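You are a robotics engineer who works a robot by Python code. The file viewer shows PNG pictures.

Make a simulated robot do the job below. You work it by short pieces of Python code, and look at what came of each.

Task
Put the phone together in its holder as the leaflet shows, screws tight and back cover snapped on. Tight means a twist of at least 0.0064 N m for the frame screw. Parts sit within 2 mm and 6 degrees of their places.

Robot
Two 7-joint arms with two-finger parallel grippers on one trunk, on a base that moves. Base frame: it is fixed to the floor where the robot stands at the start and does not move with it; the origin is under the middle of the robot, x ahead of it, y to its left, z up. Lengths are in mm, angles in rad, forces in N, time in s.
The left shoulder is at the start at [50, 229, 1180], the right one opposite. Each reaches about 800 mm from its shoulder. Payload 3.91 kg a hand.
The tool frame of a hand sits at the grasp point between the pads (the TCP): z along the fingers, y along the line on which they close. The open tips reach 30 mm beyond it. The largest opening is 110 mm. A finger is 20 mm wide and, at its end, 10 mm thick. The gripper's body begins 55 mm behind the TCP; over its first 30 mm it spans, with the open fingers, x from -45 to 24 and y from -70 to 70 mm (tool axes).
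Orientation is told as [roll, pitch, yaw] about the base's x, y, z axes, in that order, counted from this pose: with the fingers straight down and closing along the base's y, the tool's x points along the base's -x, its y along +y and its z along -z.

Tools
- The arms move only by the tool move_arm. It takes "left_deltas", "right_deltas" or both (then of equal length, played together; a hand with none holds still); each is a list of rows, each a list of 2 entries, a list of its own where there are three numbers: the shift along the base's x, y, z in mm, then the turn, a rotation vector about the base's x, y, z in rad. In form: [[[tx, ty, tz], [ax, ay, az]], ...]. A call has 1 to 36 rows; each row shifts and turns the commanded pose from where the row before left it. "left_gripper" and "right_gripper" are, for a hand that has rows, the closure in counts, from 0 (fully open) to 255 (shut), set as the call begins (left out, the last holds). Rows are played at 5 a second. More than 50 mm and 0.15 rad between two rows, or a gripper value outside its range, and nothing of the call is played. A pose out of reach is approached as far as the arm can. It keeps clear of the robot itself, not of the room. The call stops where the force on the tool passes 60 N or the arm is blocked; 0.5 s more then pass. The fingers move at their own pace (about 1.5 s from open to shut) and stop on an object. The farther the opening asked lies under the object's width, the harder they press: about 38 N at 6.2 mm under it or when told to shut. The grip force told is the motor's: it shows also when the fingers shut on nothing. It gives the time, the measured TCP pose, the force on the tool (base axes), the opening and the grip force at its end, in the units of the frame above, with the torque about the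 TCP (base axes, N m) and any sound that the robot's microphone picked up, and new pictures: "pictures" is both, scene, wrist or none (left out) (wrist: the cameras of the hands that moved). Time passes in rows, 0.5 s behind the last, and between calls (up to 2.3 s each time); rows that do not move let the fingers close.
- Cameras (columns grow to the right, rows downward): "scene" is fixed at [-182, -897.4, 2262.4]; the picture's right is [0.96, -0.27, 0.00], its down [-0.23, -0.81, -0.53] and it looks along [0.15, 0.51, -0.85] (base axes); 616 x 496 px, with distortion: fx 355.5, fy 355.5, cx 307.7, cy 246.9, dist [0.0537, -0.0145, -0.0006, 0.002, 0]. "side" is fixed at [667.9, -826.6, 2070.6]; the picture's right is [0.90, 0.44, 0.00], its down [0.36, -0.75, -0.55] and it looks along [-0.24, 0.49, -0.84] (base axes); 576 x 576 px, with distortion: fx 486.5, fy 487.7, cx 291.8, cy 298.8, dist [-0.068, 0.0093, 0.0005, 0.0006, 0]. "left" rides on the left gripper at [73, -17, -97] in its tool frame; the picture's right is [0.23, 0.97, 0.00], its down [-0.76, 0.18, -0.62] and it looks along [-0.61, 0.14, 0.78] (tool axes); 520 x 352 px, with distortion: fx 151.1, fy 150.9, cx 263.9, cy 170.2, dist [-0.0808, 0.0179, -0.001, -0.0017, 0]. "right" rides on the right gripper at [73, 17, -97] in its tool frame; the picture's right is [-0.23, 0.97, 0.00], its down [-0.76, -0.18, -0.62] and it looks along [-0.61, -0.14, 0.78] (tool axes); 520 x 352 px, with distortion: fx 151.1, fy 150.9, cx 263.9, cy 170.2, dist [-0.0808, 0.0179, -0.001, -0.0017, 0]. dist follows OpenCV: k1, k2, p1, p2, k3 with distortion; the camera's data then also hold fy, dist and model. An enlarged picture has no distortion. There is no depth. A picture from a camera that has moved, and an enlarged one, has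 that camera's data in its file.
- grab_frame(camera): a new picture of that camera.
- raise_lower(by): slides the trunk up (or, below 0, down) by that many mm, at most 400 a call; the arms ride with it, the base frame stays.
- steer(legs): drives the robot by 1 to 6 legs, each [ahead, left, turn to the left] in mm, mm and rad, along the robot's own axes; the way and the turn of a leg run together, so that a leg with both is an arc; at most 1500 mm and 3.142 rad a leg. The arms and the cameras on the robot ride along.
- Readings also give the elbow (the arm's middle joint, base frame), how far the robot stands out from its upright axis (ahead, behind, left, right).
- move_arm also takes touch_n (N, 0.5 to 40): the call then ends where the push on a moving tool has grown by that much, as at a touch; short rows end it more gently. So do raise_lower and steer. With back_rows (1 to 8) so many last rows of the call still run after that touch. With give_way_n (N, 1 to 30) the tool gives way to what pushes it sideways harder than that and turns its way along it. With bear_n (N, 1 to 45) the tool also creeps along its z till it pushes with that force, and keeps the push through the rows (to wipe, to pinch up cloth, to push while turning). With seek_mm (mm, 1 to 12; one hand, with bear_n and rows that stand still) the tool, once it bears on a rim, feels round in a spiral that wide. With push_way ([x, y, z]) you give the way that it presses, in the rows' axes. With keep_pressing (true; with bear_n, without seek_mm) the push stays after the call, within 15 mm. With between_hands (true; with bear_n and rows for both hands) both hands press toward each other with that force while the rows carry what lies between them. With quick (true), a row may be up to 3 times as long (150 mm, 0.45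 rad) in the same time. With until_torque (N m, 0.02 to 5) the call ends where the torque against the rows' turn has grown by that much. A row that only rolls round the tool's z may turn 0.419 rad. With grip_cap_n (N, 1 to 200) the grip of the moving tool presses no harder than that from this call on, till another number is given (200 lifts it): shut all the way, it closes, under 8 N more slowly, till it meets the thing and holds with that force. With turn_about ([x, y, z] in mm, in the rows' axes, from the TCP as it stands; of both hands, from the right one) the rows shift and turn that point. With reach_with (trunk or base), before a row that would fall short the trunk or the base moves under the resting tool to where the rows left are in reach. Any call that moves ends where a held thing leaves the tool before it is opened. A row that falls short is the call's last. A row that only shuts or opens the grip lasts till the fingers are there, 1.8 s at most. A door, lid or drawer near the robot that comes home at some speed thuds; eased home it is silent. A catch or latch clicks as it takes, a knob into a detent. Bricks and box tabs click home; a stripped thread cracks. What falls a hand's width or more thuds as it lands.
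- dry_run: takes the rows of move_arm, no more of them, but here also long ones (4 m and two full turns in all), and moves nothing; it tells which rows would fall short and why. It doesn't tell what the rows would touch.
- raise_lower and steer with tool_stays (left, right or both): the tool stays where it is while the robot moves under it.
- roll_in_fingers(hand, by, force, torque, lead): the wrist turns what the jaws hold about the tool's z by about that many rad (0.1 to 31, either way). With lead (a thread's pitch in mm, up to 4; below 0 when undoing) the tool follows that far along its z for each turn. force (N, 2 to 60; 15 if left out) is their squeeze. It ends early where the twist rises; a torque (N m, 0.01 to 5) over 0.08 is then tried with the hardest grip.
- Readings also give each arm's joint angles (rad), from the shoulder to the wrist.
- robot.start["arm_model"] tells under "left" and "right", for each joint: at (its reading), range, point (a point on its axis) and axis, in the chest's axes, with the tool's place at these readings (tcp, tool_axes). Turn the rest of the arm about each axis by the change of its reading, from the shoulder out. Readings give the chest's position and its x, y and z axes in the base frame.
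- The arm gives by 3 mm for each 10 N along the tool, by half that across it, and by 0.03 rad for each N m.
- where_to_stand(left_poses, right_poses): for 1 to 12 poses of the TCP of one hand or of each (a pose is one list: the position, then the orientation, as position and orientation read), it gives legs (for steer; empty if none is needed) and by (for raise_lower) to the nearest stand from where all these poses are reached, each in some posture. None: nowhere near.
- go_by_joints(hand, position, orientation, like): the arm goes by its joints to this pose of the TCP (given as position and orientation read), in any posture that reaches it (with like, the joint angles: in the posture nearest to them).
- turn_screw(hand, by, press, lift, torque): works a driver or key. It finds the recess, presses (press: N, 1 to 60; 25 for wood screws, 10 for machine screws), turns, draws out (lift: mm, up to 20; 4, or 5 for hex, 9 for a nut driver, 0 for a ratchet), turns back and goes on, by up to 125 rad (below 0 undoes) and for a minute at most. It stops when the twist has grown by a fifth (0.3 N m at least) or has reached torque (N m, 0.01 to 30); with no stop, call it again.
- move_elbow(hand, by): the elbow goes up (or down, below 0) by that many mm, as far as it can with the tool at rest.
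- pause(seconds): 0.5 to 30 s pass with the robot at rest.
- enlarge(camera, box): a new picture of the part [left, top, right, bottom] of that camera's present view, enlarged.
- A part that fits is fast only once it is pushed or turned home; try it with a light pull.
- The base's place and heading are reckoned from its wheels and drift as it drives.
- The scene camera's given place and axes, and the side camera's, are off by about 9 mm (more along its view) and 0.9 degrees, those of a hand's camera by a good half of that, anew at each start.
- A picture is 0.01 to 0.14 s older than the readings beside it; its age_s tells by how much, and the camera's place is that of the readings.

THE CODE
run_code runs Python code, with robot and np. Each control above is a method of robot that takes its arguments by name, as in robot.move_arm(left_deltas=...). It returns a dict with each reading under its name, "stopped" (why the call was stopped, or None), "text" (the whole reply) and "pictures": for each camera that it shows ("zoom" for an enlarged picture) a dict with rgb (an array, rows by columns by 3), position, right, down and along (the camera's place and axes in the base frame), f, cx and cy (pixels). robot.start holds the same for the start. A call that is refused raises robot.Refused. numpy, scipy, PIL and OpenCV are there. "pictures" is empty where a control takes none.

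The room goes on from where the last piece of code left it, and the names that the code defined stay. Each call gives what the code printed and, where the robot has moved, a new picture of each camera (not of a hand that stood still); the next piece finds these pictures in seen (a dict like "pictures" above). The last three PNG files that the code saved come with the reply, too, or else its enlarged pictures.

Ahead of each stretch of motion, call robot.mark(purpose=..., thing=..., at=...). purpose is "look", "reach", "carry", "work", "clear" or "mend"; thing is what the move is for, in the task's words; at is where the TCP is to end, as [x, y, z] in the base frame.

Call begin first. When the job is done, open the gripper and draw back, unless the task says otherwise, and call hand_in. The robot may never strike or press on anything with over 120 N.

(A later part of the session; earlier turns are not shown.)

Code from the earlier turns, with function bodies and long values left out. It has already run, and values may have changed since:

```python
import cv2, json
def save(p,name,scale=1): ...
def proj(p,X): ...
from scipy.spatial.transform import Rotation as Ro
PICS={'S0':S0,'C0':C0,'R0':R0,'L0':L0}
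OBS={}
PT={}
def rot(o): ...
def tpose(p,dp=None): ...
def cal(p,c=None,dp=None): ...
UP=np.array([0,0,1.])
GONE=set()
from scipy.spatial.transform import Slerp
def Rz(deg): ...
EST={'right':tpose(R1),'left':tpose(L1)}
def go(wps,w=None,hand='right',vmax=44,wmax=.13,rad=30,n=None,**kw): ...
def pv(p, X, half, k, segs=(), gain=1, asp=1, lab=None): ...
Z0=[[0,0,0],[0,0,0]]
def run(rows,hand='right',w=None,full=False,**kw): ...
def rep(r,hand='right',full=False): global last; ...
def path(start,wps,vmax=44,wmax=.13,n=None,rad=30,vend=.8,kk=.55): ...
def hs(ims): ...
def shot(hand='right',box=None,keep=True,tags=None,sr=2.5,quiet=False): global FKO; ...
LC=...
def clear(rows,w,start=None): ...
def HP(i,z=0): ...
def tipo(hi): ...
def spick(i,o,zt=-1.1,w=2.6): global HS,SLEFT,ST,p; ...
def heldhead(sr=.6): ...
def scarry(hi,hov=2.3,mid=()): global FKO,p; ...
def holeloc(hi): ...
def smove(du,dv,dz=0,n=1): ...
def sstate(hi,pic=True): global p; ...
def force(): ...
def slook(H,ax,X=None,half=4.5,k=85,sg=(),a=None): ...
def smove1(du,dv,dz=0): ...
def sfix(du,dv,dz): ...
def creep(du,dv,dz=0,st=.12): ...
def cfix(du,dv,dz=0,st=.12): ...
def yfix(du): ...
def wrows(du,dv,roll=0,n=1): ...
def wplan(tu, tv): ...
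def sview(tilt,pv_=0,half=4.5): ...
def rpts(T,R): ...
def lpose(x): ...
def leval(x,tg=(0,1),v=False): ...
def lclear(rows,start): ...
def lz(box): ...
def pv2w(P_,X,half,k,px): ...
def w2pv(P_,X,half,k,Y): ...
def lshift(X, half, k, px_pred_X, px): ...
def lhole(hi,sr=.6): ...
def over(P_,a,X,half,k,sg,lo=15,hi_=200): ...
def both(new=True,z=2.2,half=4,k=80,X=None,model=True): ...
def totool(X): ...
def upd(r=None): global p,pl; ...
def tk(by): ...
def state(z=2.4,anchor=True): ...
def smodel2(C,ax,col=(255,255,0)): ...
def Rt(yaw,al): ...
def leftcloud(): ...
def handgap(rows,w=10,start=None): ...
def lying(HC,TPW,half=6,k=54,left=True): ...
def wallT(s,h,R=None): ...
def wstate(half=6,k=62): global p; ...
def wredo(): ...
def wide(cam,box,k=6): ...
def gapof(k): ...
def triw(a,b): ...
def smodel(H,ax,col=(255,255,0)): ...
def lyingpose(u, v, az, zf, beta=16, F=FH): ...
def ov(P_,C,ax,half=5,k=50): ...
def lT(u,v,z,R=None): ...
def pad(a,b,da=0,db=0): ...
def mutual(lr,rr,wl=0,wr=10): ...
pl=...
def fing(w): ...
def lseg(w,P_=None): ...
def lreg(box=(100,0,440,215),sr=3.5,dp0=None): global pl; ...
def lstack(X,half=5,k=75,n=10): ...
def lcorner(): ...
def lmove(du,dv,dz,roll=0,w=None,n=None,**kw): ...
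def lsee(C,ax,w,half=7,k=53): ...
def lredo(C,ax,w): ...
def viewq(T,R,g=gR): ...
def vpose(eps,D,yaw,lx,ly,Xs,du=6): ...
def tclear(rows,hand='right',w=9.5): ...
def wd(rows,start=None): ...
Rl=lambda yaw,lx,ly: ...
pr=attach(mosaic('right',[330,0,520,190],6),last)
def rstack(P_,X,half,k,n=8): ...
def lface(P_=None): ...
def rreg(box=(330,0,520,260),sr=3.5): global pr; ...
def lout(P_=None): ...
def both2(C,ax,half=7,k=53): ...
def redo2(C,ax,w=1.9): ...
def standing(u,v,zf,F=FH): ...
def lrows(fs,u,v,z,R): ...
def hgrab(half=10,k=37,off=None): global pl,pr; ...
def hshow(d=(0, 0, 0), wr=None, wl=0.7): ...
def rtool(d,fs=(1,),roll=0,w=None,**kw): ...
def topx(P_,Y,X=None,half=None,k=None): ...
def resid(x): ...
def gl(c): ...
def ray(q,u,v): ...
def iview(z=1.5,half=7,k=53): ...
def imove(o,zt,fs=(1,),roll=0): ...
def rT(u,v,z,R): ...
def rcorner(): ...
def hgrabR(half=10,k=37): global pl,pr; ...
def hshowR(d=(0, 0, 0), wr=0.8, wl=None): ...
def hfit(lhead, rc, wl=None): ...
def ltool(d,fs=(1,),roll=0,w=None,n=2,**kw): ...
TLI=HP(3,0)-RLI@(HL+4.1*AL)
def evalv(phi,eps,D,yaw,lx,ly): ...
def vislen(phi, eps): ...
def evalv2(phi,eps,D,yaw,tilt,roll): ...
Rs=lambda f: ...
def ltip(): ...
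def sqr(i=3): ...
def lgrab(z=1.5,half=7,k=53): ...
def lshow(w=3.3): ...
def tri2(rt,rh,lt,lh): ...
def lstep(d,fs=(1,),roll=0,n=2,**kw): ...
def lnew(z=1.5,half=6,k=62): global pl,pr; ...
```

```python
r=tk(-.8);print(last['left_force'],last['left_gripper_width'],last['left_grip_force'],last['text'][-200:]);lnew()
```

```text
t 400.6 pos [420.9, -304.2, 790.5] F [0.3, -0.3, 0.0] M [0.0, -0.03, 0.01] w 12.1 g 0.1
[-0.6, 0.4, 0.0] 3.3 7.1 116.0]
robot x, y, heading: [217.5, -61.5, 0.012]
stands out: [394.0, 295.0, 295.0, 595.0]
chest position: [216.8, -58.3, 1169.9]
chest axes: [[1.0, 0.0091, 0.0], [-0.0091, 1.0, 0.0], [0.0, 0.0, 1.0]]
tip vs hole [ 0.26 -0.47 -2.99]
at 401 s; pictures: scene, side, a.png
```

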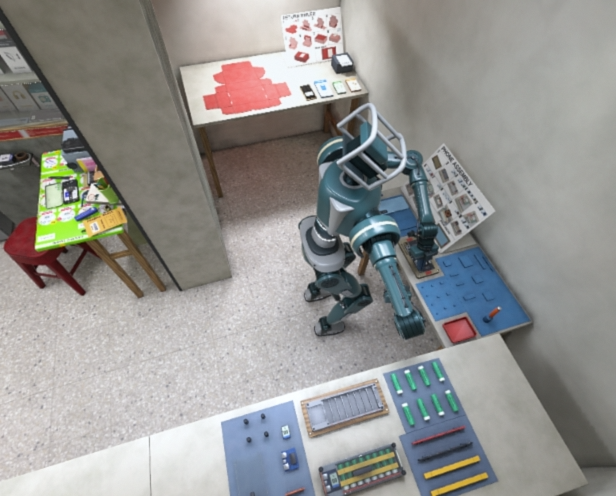

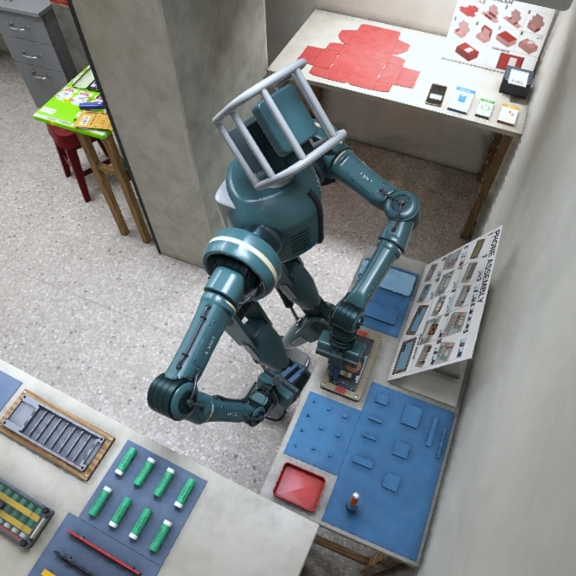

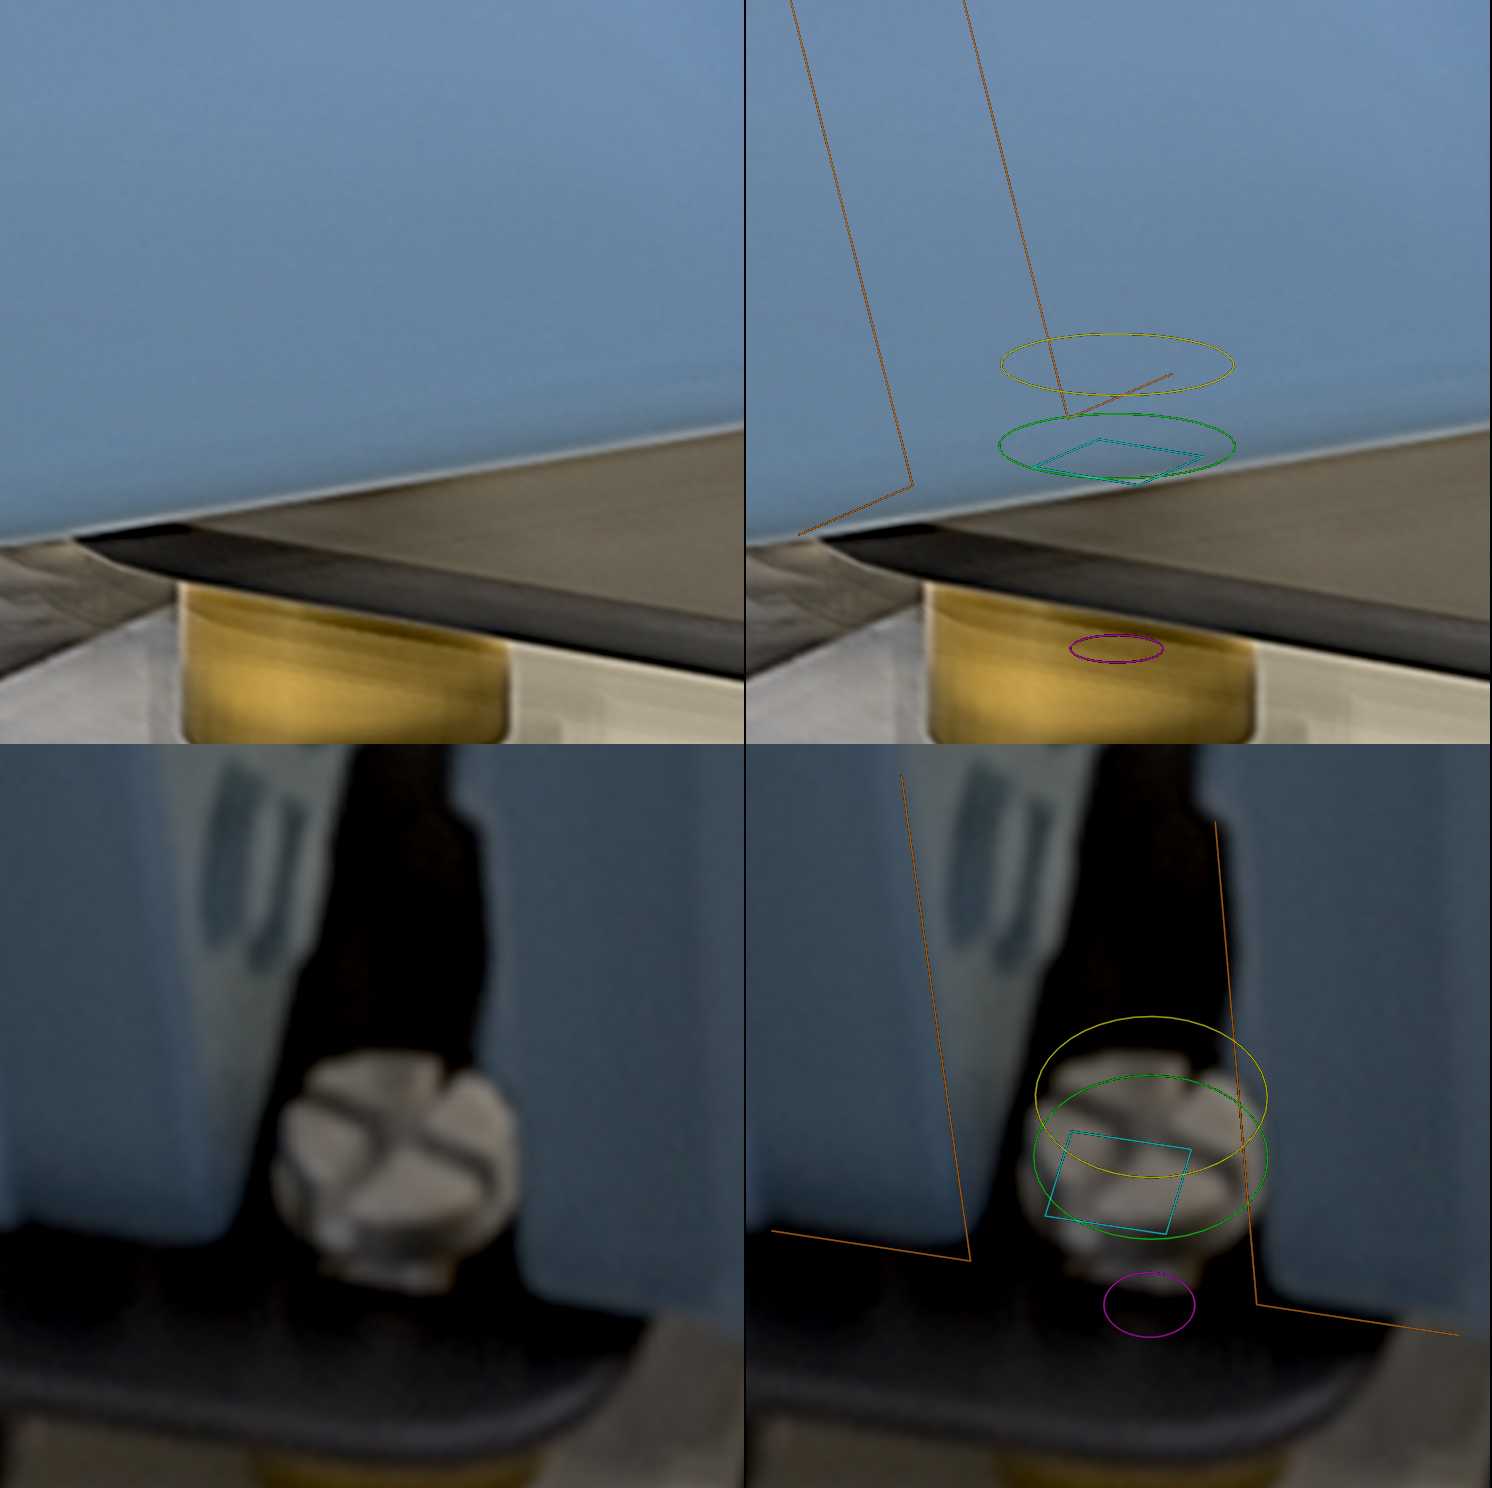

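```python
robot.mark(purpose='clear',thing='frame screw',at=(TLI+[0,5,25]).tolist())
EST['left']=(np.array(last['left_position']),rot(last['left_orientation']))
r=run([Z0]*3+[[[0,0,3],[0,0,0]],[[0,1,8],[0,0,0]],[[0,4,14],[0,0,0]]],hand='left',w=9.3)
rreg(box=(290,0,520,150));X=HP(3,1);a=rstack(pr,X,6,62,5)
C,A=HP(3,1.7),np.array([0,0,-1.]);save(over(pr,a,X,6,62,smodel2(C,A)+sqr(),12,200),'a.png')
```

```text
t 402.4 pos [531.4, -286.7, 920.0] F [0.0, -0.9, 0.1] M [-0.01, 0.03, -0.03] w 8.7 g 0.0
right n 10 med 0.08 dp [-0.76  0.04  0.11] [ 0.04 -0.03 -0.02] TCP [ 420.33 -304.22  790.24]
at 402 s; pictures: scene, left, side, a.png
```

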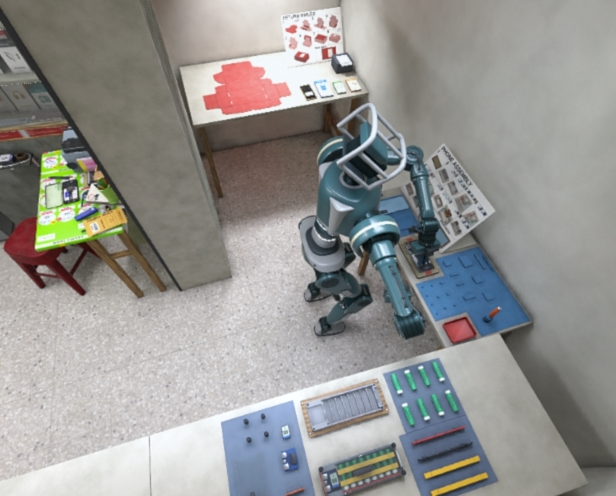

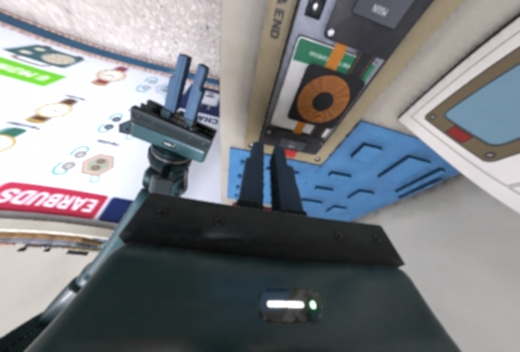

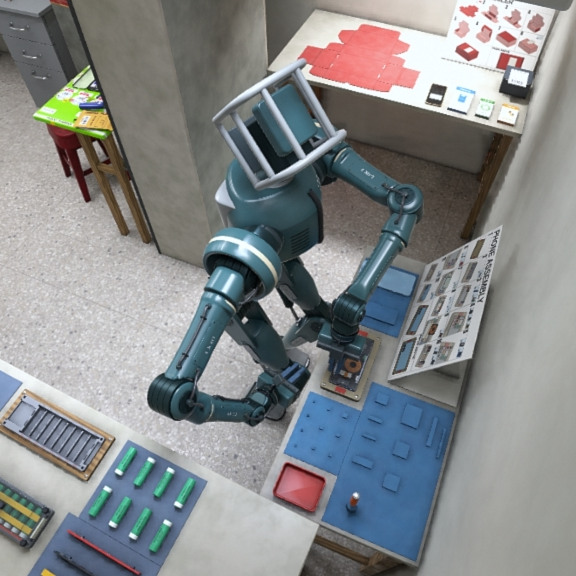

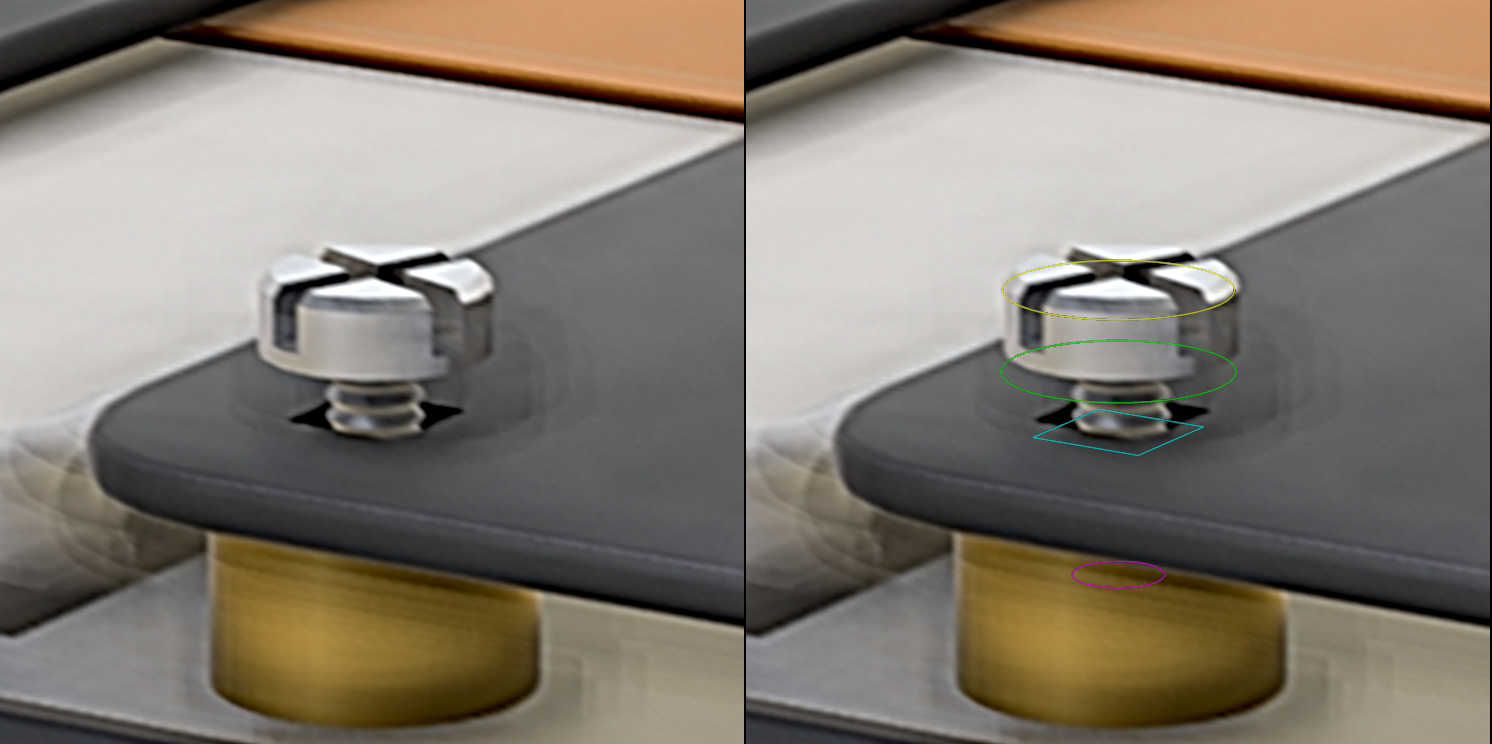

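```python
a=robot.enlarge(camera='side',box=[320,470,400,540])['pictures']['zoom']
b=robot.enlarge(camera='scene',box=[455,285,525,340])['pictures']['zoom']
ZS,ZSc=a,b
save(hs([a['rgb'],b['rgb']]),'a.png')
import os;print([f for f in os.listdir('.') if f.endswith('png')][:80])
print([k for k in PT if 'drv' in k.lower() or 'driv' in k.lower()]);print(sorted(set(k.split('_')[0] for k in PT)),GONE)
```

```text
['a.png', 'c.png', 'd.png', 'b2.png', 'b.png']
['drv']
['b1', 'b2', 'b3', 'b4', 'bNL', 'bNR', 'bat', 'coil', 'cov', 'dfpc', 'drv', 'fpc', 'fr', 'hFL', 'hFR', 'hNL', 'hNR', 'hold', 'lFL', 'lFR', 'lNL', 'lNR', 'le1', 'le3', 'leaf', 'main', 'mat', 'mb', 'mot', 'pcb', 'ped', 'ph', 'sFL', 'sFR', 'sNL', 'sNR', 'sb', 'spk'] {'fr', 'mb', 'bat', 'spk', 'fpc', 'main', 'sb', 'dfpc', 'coil'}
at 402 s; pictures: a.png
```

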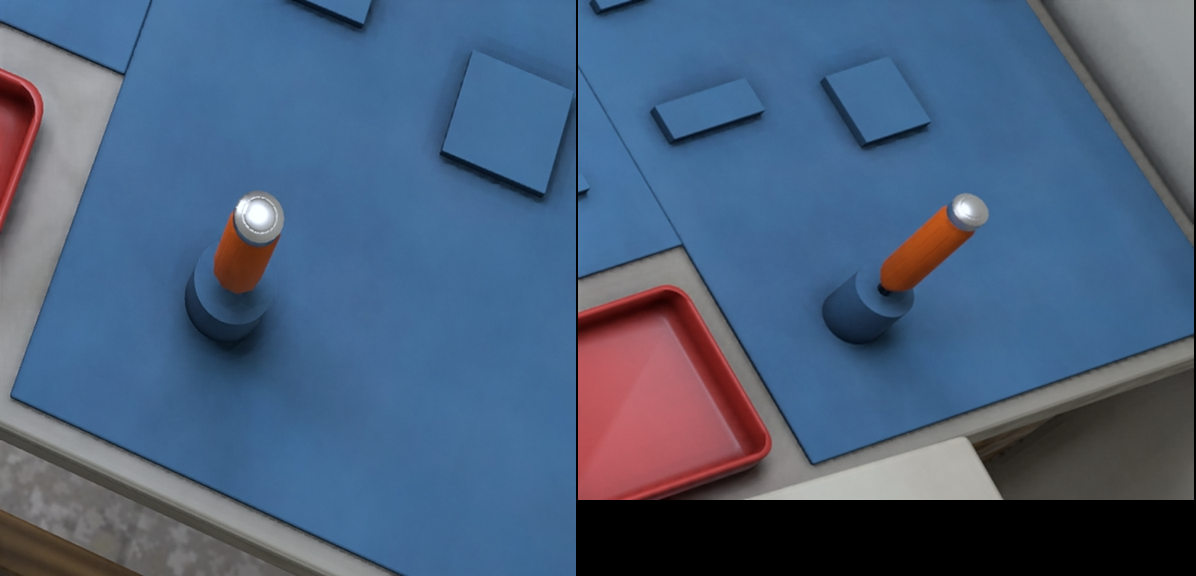

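```python
print(PT['drv'],[k for k in OBS if k[0]=='drv'],LC)
X=np.array([699,-576.6,915.]);res=[]
for k,P_ in PICS.items():
    try:
        q=cal(P_)
    except Exception as e: continue
    d=X-q['position']
    if d@q['along']<20: continue
    u,v=proj(q,X)[0];Hh,Ww=P_['rgb'].shape[:2]
    if 20<u<Ww-20 and 20<v<Hh-20: res.append((q['f']/np.linalg.norm(d),k,round(np.linalg.norm(d)),round(u),round(v),(Ww,Hh)))
res.sort(reverse=True);print(res[:25])
```

```text
[ 699.04 -576.58  966.56] [('drv', 'S0'), ('drv', 'C0')] [[ 797.22  183.87 1104.93]
 [ 818.86 -232.61 1101.34]
 [ 667.4  -241.2   846.43]
 [ 647.08  178.89  846.16]]
[(np.float64(7.346852522173749), 'R162', 123, 185, 1023, (3019, 1434)), (np.float64(7.337980216345709), 'R161', 124, 183, 1023, (3019, 1434)), (np.float64(7.293613448271248), 'R160', 124, 163, 1028, (3019, 1434)), (np.float64(7.118509734086238), 'R159', 127, 271, 969, (3019, 1434)), (np.float64(2.4781182886724964), 'S0', 1178, 548, 1607, (1338, 2073)), (np.float64(2.2398945438400464), 'R1', 405, 403, 1245, (2380, 1437)), (np.float64(1.5489935665438068), 'R0', 585, 177, 807, (1893, 848)), (np.float64(1.448462921383457), 'L1', 626, 47, 712, (2556, 1332)), (np.float64(1.3084525009072177), 'C0', 1630, 769, 790, (1043, 1043)), (np.float64(1.1824265621639931), 'L0', 767, 259, 555, (1987, 776))]
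at 402 s; pictures: none, as the robot has not moved
```

```python
def ring(c,r,z): t=np.linspace(0,2*np.pi,41);return np.c_[c[0]+r*np.cos(t),c[1]+r*np.sin(t),np.full(41,z)]
c=(699,-576.6);sg=[ring(c,8,966),ring(c,8,955),ring(c,8,900),ring(c,14,880),ring(c,14,842.2)]
ims=[pv(PICS[k],[699,-576.6,905],48,5,sg,1,1.7,k) for k in('R162','R159','R1')]
save(hs(ims),'a.png')
# leaflet, last panels
e1=LC[3]-LC[2];print(np.linalg.norm(e1))
best=[]
for k,P_ in PICS.items():
    try:q=cal(P_)
    except: continue
    Y=LC[2]+.12*(LC[3]-LC[2])+.15*(LC[1]-LC[2]);d=Y-q['position']
    if d@q['along']<20: continue
    u,v=proj(q,Y)[0];Hh,Ww=P_['rgb'].shape[:2]
    if 200<u<Ww-200 and 200<v<Hh-200: best.append((round(q['f']/np.linalg.norm(d),1),k))
print(sorted(best,reverse=True)[:10])
```

```text
420.58753421063756
[(np.float64(9.5), 'R34'), (np.float64(9.5), 'R33'), (np.float64(6.0), 'R150'), (np.float64(6.0), 'R149'), (np.float64(6.0), 'R148'), (np.float64(5.9), 'R147'), (np.float64(5.8), 'R9'), (np.float64(5.8), 'R8'), (np.float64(5.8), 'R13'), (np.float64(5.8), 'R12')]
at 402 s; pictures: a.png
```

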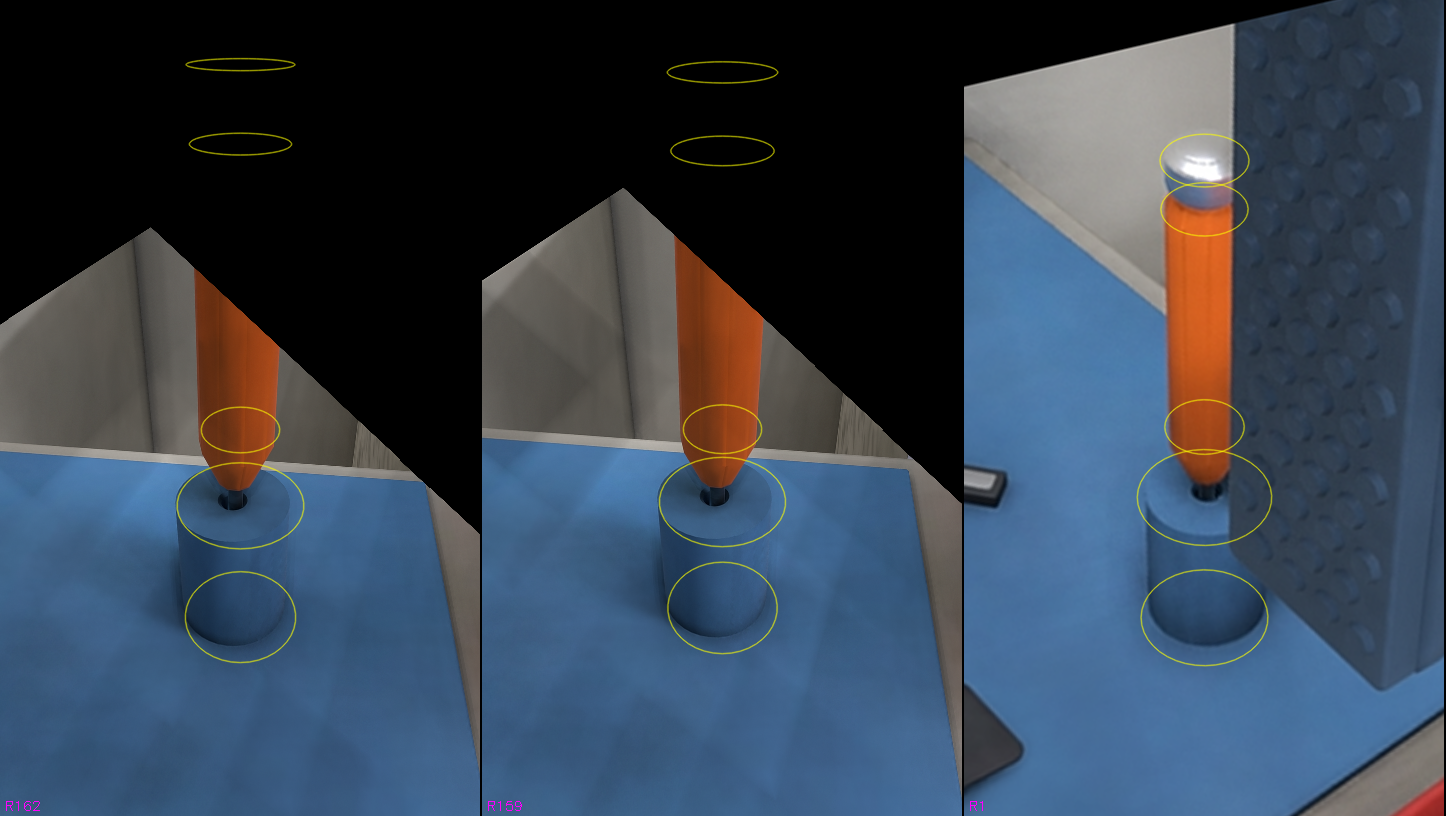

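```python
def leafim(P_,a0,a1,b0,b1,k=3.2):
    e1=LC[2]-LC[3];e2=LC[3]-LC[0];W=int((a1-a0)*np.linalg.norm(e1)*k);H=int((b1-b0)*np.linalg.norm(e2)*k)
    Pp=LC[0]+np.linspace(a0,a1,W)[None,:,None]*e1+np.linspace(b0,b1,H)[:,None,None]*e2
    uv=proj(cal(P_),Pp.reshape(-1,3)).reshape(H,W,2).astype(np.float32);return cv2.remap(P_['rgb'],uv[...,0],uv[...,1],cv2.INTER_CUBIC)
save(leafim(PICS['S0'],0,1,0,1),'a.png')
save(hs([leafim(PICS[k],.45,1,.62,1,3.2) for k in('R33','R150')]),'b.png')
```

```text
at 402 s; pictures: a.png, b.png
```

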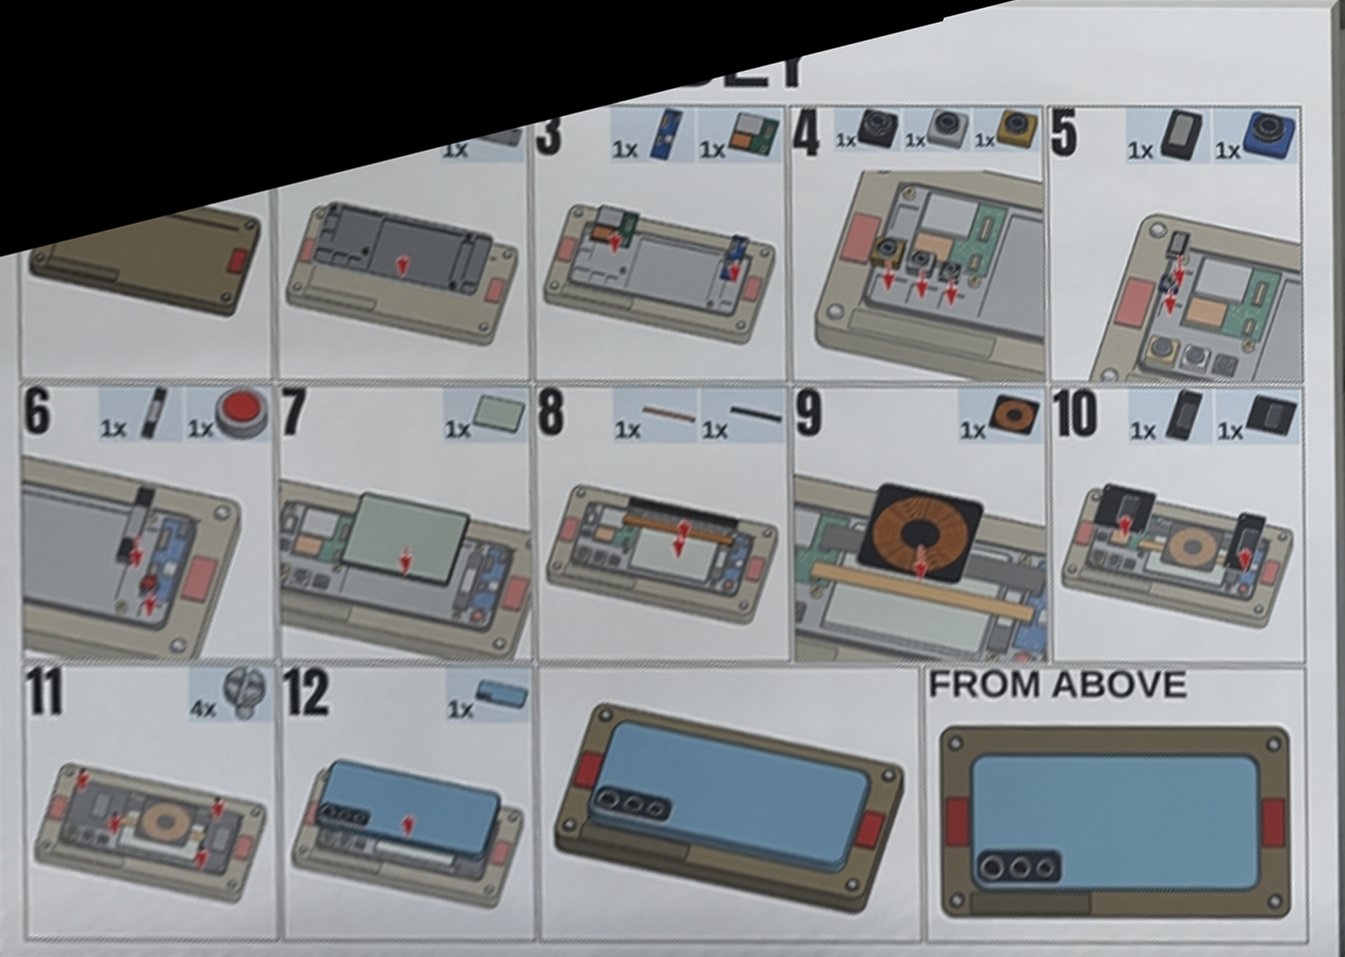

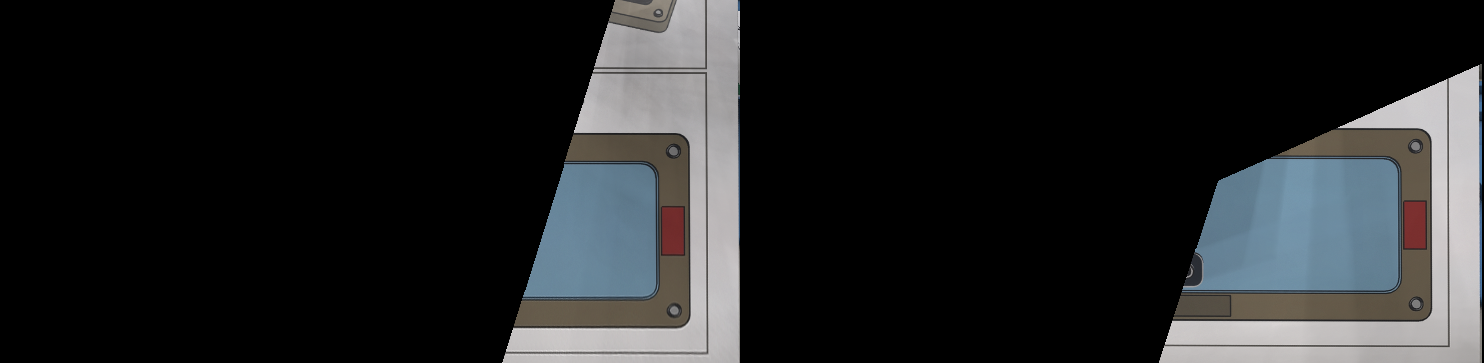

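```python
EST['left']=(np.array(last['left_position']),rot(last['left_orientation']));EST['right']=(np.array(last['right_position']),rot(last['right_orientation']))
gL_={k:v for k,v in pl.items()}
TLP,RLP=np.array([545,5,945.]),Rt(238,25)
g0=dict(robot.grab_frame(camera='left')['pictures']['left'],cam='left');q=viewq(TLP,RLP,g0)
print([(proj(q,HP(i,8))[0].round(),round(np.linalg.norm(HP(i,8)-q['position']))) for i in range(4)],q['position'])
RD=Rz(-87.3);TD=np.array([699.3,-577.2,1014.])
sl=Slerp([0,1],Ro.from_matrix([EST['right'][1],RD]));Rs=lambda f:sl(f).as_matrix();T0_=EST['right'][0]
rr=path(EST['right'],[(T0_+[-2,-10,100],Rs(.2)),(np.array([530,-430,975.]),Rs(.7)),(np.array([665,-548,1020.]),RD),(TD,RD)],vmax=42,wmax=.12,rad=45)
lr=path(EST['left'],[(np.array([535,-230,945.]),Rt(268,18)),(TLP,RLP)],vmax=32,wmax=.1)
print(len(rr),len(lr))
n=max(len(rr),len(lr));rr=rr+[Z0]*(n-len(rr));lr=lr+[Z0]*(n-len(lr))
mutual(lr,rr,9,36);tclear(rr,'right',36);wd(rr);clear(rr,36)
t=robot.dry_run(left_deltas=lr,right_deltas=rr)['text'];print(t)
```

```text
[(array([320., 172.]), 292), (array([301., 183.]), 336), (array([324., 195.]), 417), (array([300., 196.]), 423)] [585.76 108.93 999.98]
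18 14
hands / left-table / left-holder
[[ 93.  95.  97.  99.  99.  99.  99.  99.  99.  99.  99.  99.  99.  99.  99.  99.  99.  99.]
 [ 49.  54.  62.  70.  71.  71.  71.  71.  71.  71.  71.  71.  71.  71.  71.  71.  71.  71.]
 [ 26.  31.  40.  47.  48.  48.  49.  57.  75.  99. 115. 123. 126. 127. 127. 127. 127. 127.]]
table / holder
[[ 15.  16.  21.  26.  38.  51.  66.  81.  97. 109. 119. 129. 140. 145. 144. 143. 142. 142.]
 [ 49.  50.  50.  49.  42.  37.  55.  80. 107. 134. 161. 190. 225. 253. 263. 269. 272. 273.]]
wrist distance [390. 370. 337. 302. 286. 288. 296. 309. 328. 353. 384. 417. 454. 490. 506. 515. 519. 521.]
18 rows; clearance {'leaflet': (206.4, 6), 'wall': (132.1, 17), 'driver': (17.9, 14), 'table': (-75.6, 0)}
left hand would fall short: row 5, 6, 7, 8, 9, 10, 11, 12 (row 5: joint 7 at its end (1 is at the shoulder); short by 30.0 mm and 0.07 rad; another posture of the arm reaches the last pose; with reach_with the robot looks for a place from which the rows are in reach)
at 402 s; pictures: scene, side
```

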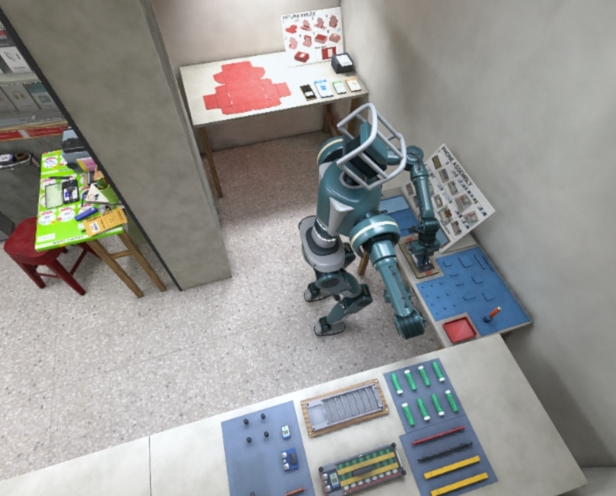

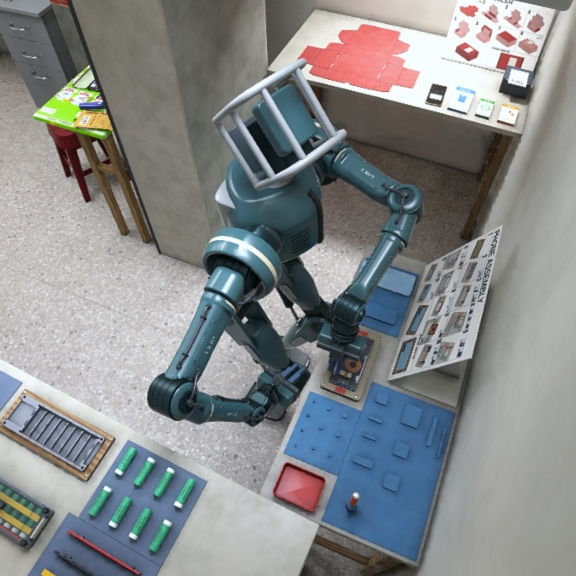

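```python
TLP,RLP=np.array([545,5,940.]),Rt(222,35);q=viewq(TLP,RLP,g0)
print([(proj(q,HP(i,8))[0].round(),round(np.linalg.norm(HP(i,8)-q['position']))) for i in range(4)],q['position'])
lr=path(EST['left'],[(np.array([535,-235,945.]),Rt(250,20)),(TLP,RLP)],vmax=30,wmax=.11)
print(len(lr));lr=lr+[Z0]*(len(rr)-len(lr))
mutual(lr,rr,9,36)
t=robot.dry_run(left_deltas=lr,right_deltas=rr)['text'];print(t)
if 'every row is in reach' in t:
    robot.mark(purpose='reach',thing='screwdriver',at=[699.3,-577.2,930])
    r=run(rr,w=36,left_deltas=lr,grip_cap_n=200);print(last['left_position'],last['left_joint angles'],last['right_joint angles'],last['right_elbow'])
    p=shot();print(tpose(p)[0])
    c=(699.3,-577.2);sg=[ring(c,8,966),ring(c,8,958),ring(c,8,897),ring(c,12.5,880),ring(c,12.5,842.2)]
    save(hs([pv(p,[c[0],c[1],925],45,8,(),1,1.2),pv(p,[c[0],c[1],925],45,8,sg,1,1.2)]),'a.png')
```

```text
[(array([351., 159.]), 274), (array([331., 170.]), 323), (array([363., 180.]), 401), (array([335., 182.]), 412)] [618.69  98.94 975.09]
17
hands / left-table / left-holder
[[ 92.  88.  85.  78.  85.  99.  99.  99.  99.  99.  99.  99.  99.  99.  99.  99.  99.  99.]
 [ 47.  50.  55.  62.  68.  71.  70.  70.  69.  69.  68.  68.  68.  68.  68.  67.  67.  67.]
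 [ 25.  27.  32.  40.  45.  48.  48.  47.  47.  53.  67.  89. 109. 118. 123. 125. 125. 125.]]
left hand would fall short: row 3, 4, 5, 6, 7, 8, 9, 10, 11, 12, 13, 14 (row 3: joint 7 at its end (1 is at the shoulder); short by 7.0 mm and 0.052 rad; another posture of the arm reaches the last pose; with reach_with the robot looks for a place from which the rows are in reach)
at 402 s; pictures: scene, side
```

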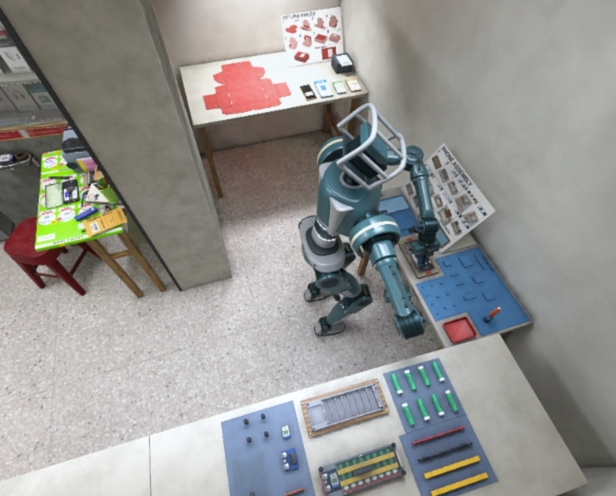

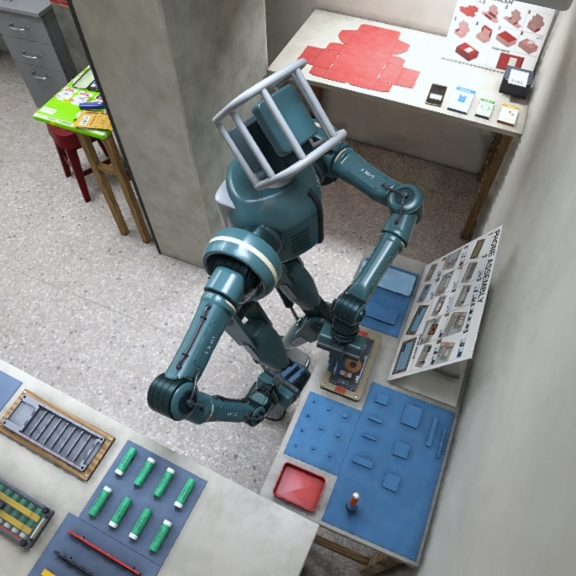

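```python
TLP,RLP=np.array([540,5,940.]),Rt(-45,35);q=viewq(TLP,RLP,g0)
print([(proj(q,HP(i,8))[0].round(),round(np.linalg.norm(HP(i,8)-q['position']))) for i in range(4)],q['position'])
lr=path(EST['left'],[(np.array([535,-235,945.]),Rt(-75,20)),(TLP,RLP)],vmax=30,wmax=.11)
print(len(lr));lr=lr+[Z0]*(len(rr)-len(lr))
mutual(lr,rr,9,36)
t=robot.dry_run(left_deltas=lr,right_deltas=rr)['text'];print(t)
if 'every row is in reach' in t:
    robot.mark(purpose='reach',thing='screwdriver',at=[699.3,-577.2,930])
    r=run(rr,w=36,left_deltas=lr,grip_cap_n=200);print(last['left_position'],last['left_joint angles'],last['right_joint angles'],last['right_elbow'])
    p=shot();print(tpose(p)[0])
    c=(699.3,-577.2);sg=[ring(c,8,966),ring(c,8,958),ring(c,8,897),ring(c,12.5,880),ring(c,12.5,842.2)]
    save(hs([pv(p,[c[0],c[1],925],45,8,(),1,1.2),pv(p,[c[0],c[1],925],45,8,sg,1,1.2)]),'a.png')
```

```text
[(array([213., 148.]), 288), (array([179., 142.]), 309), (array([181., 157.]), 405), (array([153., 146.]), 389)] [442.33  73.67 975.09]
15
hands / left-table / left-holder
[[ 93.  90.  89.  99.  99.  99.  99.  99.  99.  99.  99.  99.  99.  99.  99.  99.  99.  99.]
 [ 48.  53.  62.  69.  70.  70.  69.  69.  68.  68.  68.  68.  68.  67.  67.  67.  67.  67.]
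 [ 26.  31.  39.  46.  48.  47.  47.  48.  61.  79. 102. 113. 119. 121. 122. 122. 122. 122.]]
every row is in reach
t 406.3 pos [699.5, -579.2, 1015.5] F [-0.4, 0.8, -1.1] M [0.0, 0.02, 0.0] w 35.4 g 0.1
[539.5, 7.2, 940.3] [1.765, 0.695, -2.1, 2.508, -2.445, 0.969, -1.817] [-0.721, 2.332, 0.066, 1.232, -0.698, 1.145, -1.824] [427.8, -507.4, 1314.5]
   (trunk moved)
R268 n 0 med -1.00 TCP [ 699.27 -578.04 1014.94] -fk [0. 0. 0.] vs aim [-0.03 -0.84  0.94] e [ 0.14 -0.87 -2.13]
[ 699.27 -578.04 1014.94]
at 406 s; pictures: scene, right, left, side, a.png
```

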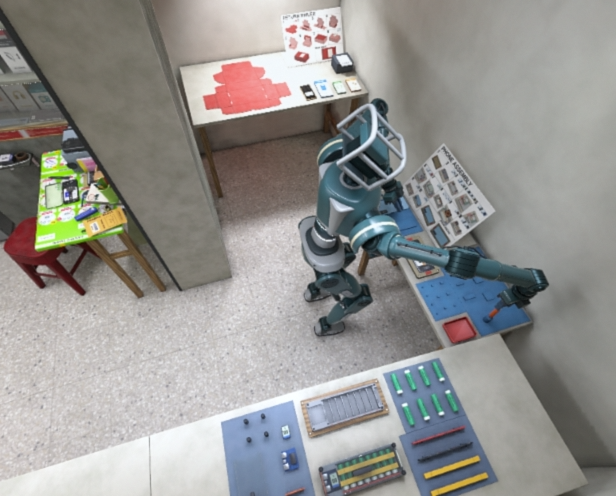

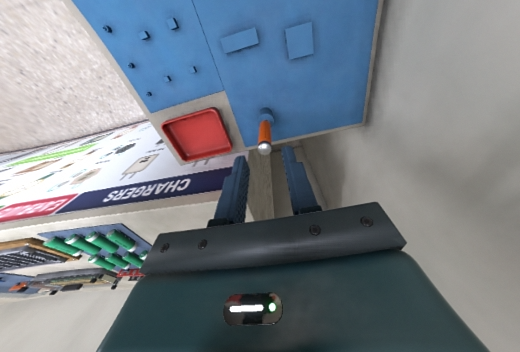

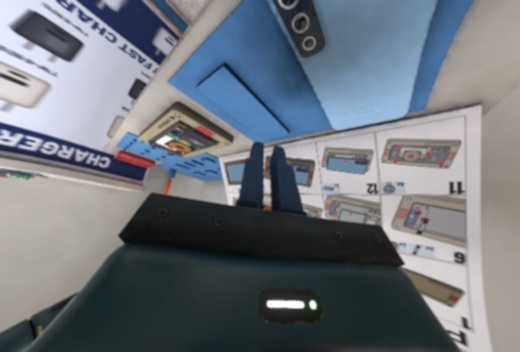

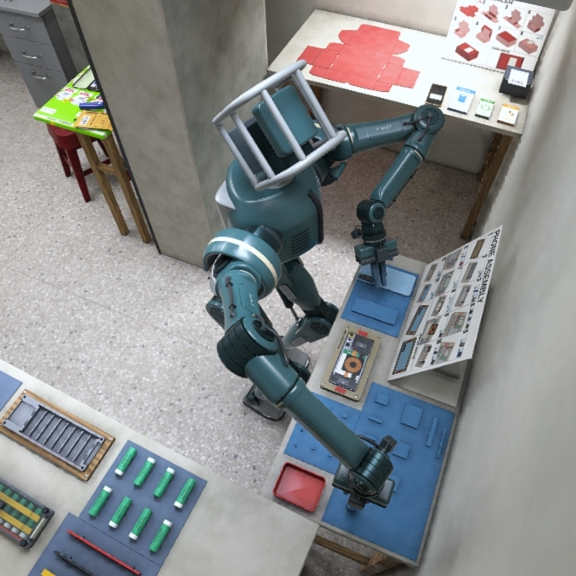

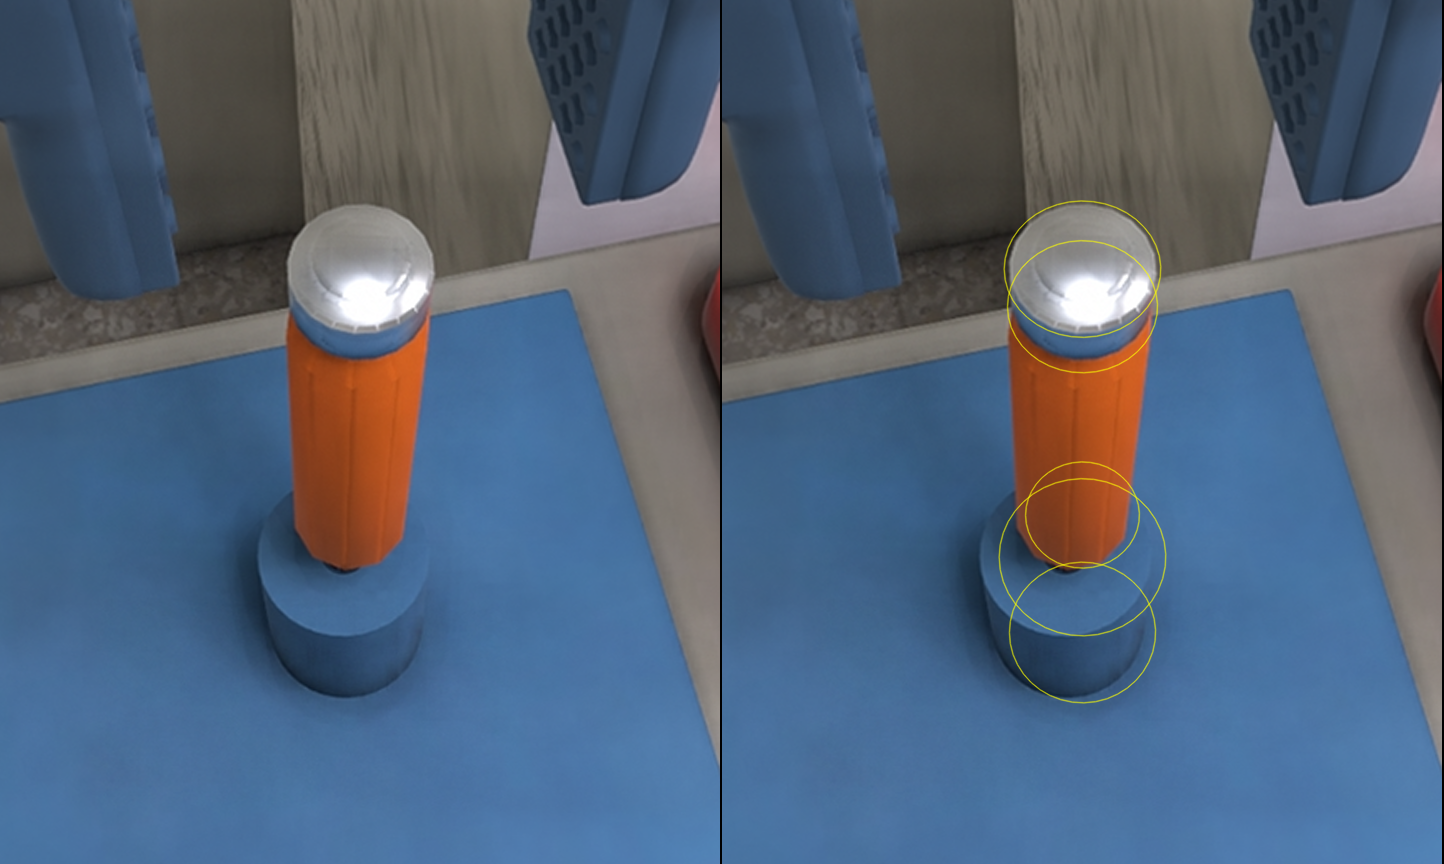

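```python
def sil(P_,c,zs,r=14):
    # lateral place of the orange handle's middle at heights zs, seen from this picture
    q=cal(P_);d=np.array([c[0],c[1],930])-q['position'];d[2]=0;d/=np.linalg.norm(d);a=np.cross(d,UP);s=np.arange(-r,r,.1);out=[]
    for z in zs:
        Y=np.array([c[0],c[1],z])+s[:,None]*a;uv=proj(q,Y).astype(np.float32);row=cv2.remap(P_['rgb'],uv[None,:,0],uv[None,:,1],cv2.INTER_CUBIC)[0].astype(float)
        m=(row[:,0]-row[:,2])/(row.sum(1)+10);m0_=np.r_[m[:15],m[-15:]];i=len(s)//2
        if m[i]<.3: continue
        th=(np.median(m[i-50:i+50])+np.median(m0_))/2;l=i;r_=i
        while l>0 and m[l]>th:l-=1
        while r_<len(s)-1 and m[r_]>th:r_+=1
        if l>0 and r_<len(s)-1: out.append((z,(s[l]+s[r_])/2,s[r_]-s[l]))
    out=np.array(out);k=np.polyfit(out[:,0]-930,out[:,1],1);print('right dir',a[:2],'n',len(out),'lean/100 %.2f off %.2f width %.1f'%(k[0]*100,k[1],np.median(out[:,2])));return a[:2],k
c=(700,-577.2);SL={}
for nm,P_,zs in(('now',p,np.arange(900,945)),('R162',PICS['R162'],np.arange(899,920)),('R159',PICS['R159'],np.arange(899,925)),('side',dict(ZS,cam='side'),np.arange(903,935)),('scene',dict(ZSc,cam='scene'),np.arange(902,945)),('S0',PICS['S0'],np.arange(903,935)),('C0',PICS['C0'],np.arange(902,945)),('R0',PICS['R0'],np.arange(902,945)),('L1',PICS['L1'],np.arange(902,945))):
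    try: print(nm,end=' ');SL[nm]=sil(P_,c,zs)
    except Exception as e: print('err',e)
```

```text
now right dir [-0.99  0.17] n 45 lean/100 2.18 off -0.04 width 15.6
R162 right dir [-0.99 -0.17] n 21 lean/100 1.16 off 0.53 width 15.8
R159 right dir [-0.99 -0.17] n 26 lean/100 1.48 off 0.56 width 15.8
side right dir [ 0.99 -0.13] n 23 lean/100 -2.29 off -0.46 width 15.9
scene right dir [ 0.34 -0.94] n 43 lean/100 -2.31 off 0.33 width 15.6
S0 right dir [ 0.99 -0.13] n 23 lean/100 -2.03 off -0.43 width 15.8
C0 right dir [ 0.34 -0.94] n 43 lean/100 -2.22 off 0.20 width 15.5
R0 err too many indices for array: array is 1-dimensional, but 2 were indexed
L1 right dir [-0.93 -0.38] n 23 lean/100 -10.84 off -2.08 width 15.0
at 406 s; pictures: none, as the robot has not moved
```

```python
pA=p;RDG=Rl(-87.3,1.06,-1.03);upd=-RDG[:,2];print(upd)
c930=np.array([699.9,-577.7,930.]);axp=lambda z:c930+upd*(z-930)/upd[2]
EST['right']=tpose(p)
r=go([(axp(990),RDG),(axp(956),RDG)],vmax=22,n=1)
p=shot();pB=p
def rings(): return [ring(axp(z)[:2],r_,z) for r_,z in((7.6,964.5),(5,966.3),(7.9,956),(7.9,897))]
save(hs([pv(P_,axp(962),14,25,rings(),1,1.2) for P_ in(pA,pB)]),'a.png');save(hs([pv(P_,axp(962),14,25,(),1,1.2) for P_ in(pA,pB)]),'b.png')
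```

```text
[-0.02  0.02  1.  ]
t 408.0 pos [699.2, -576.8, 955.7] F [0.2, 0.6, -0.4] M [-0.04, -0.02, -0.02] w 35.4 g 0.1
   (trunk moved)
R269 n 0 med -1.00 TCP [ 699.32 -576.94  955.56] -fk [0. 0. 0.] vs aim [-0.1   0.29 -0.44] e [ 0.04 -0.58 -2.56]
at 408 s; pictures: scene, right, side, a.png, b.png
```

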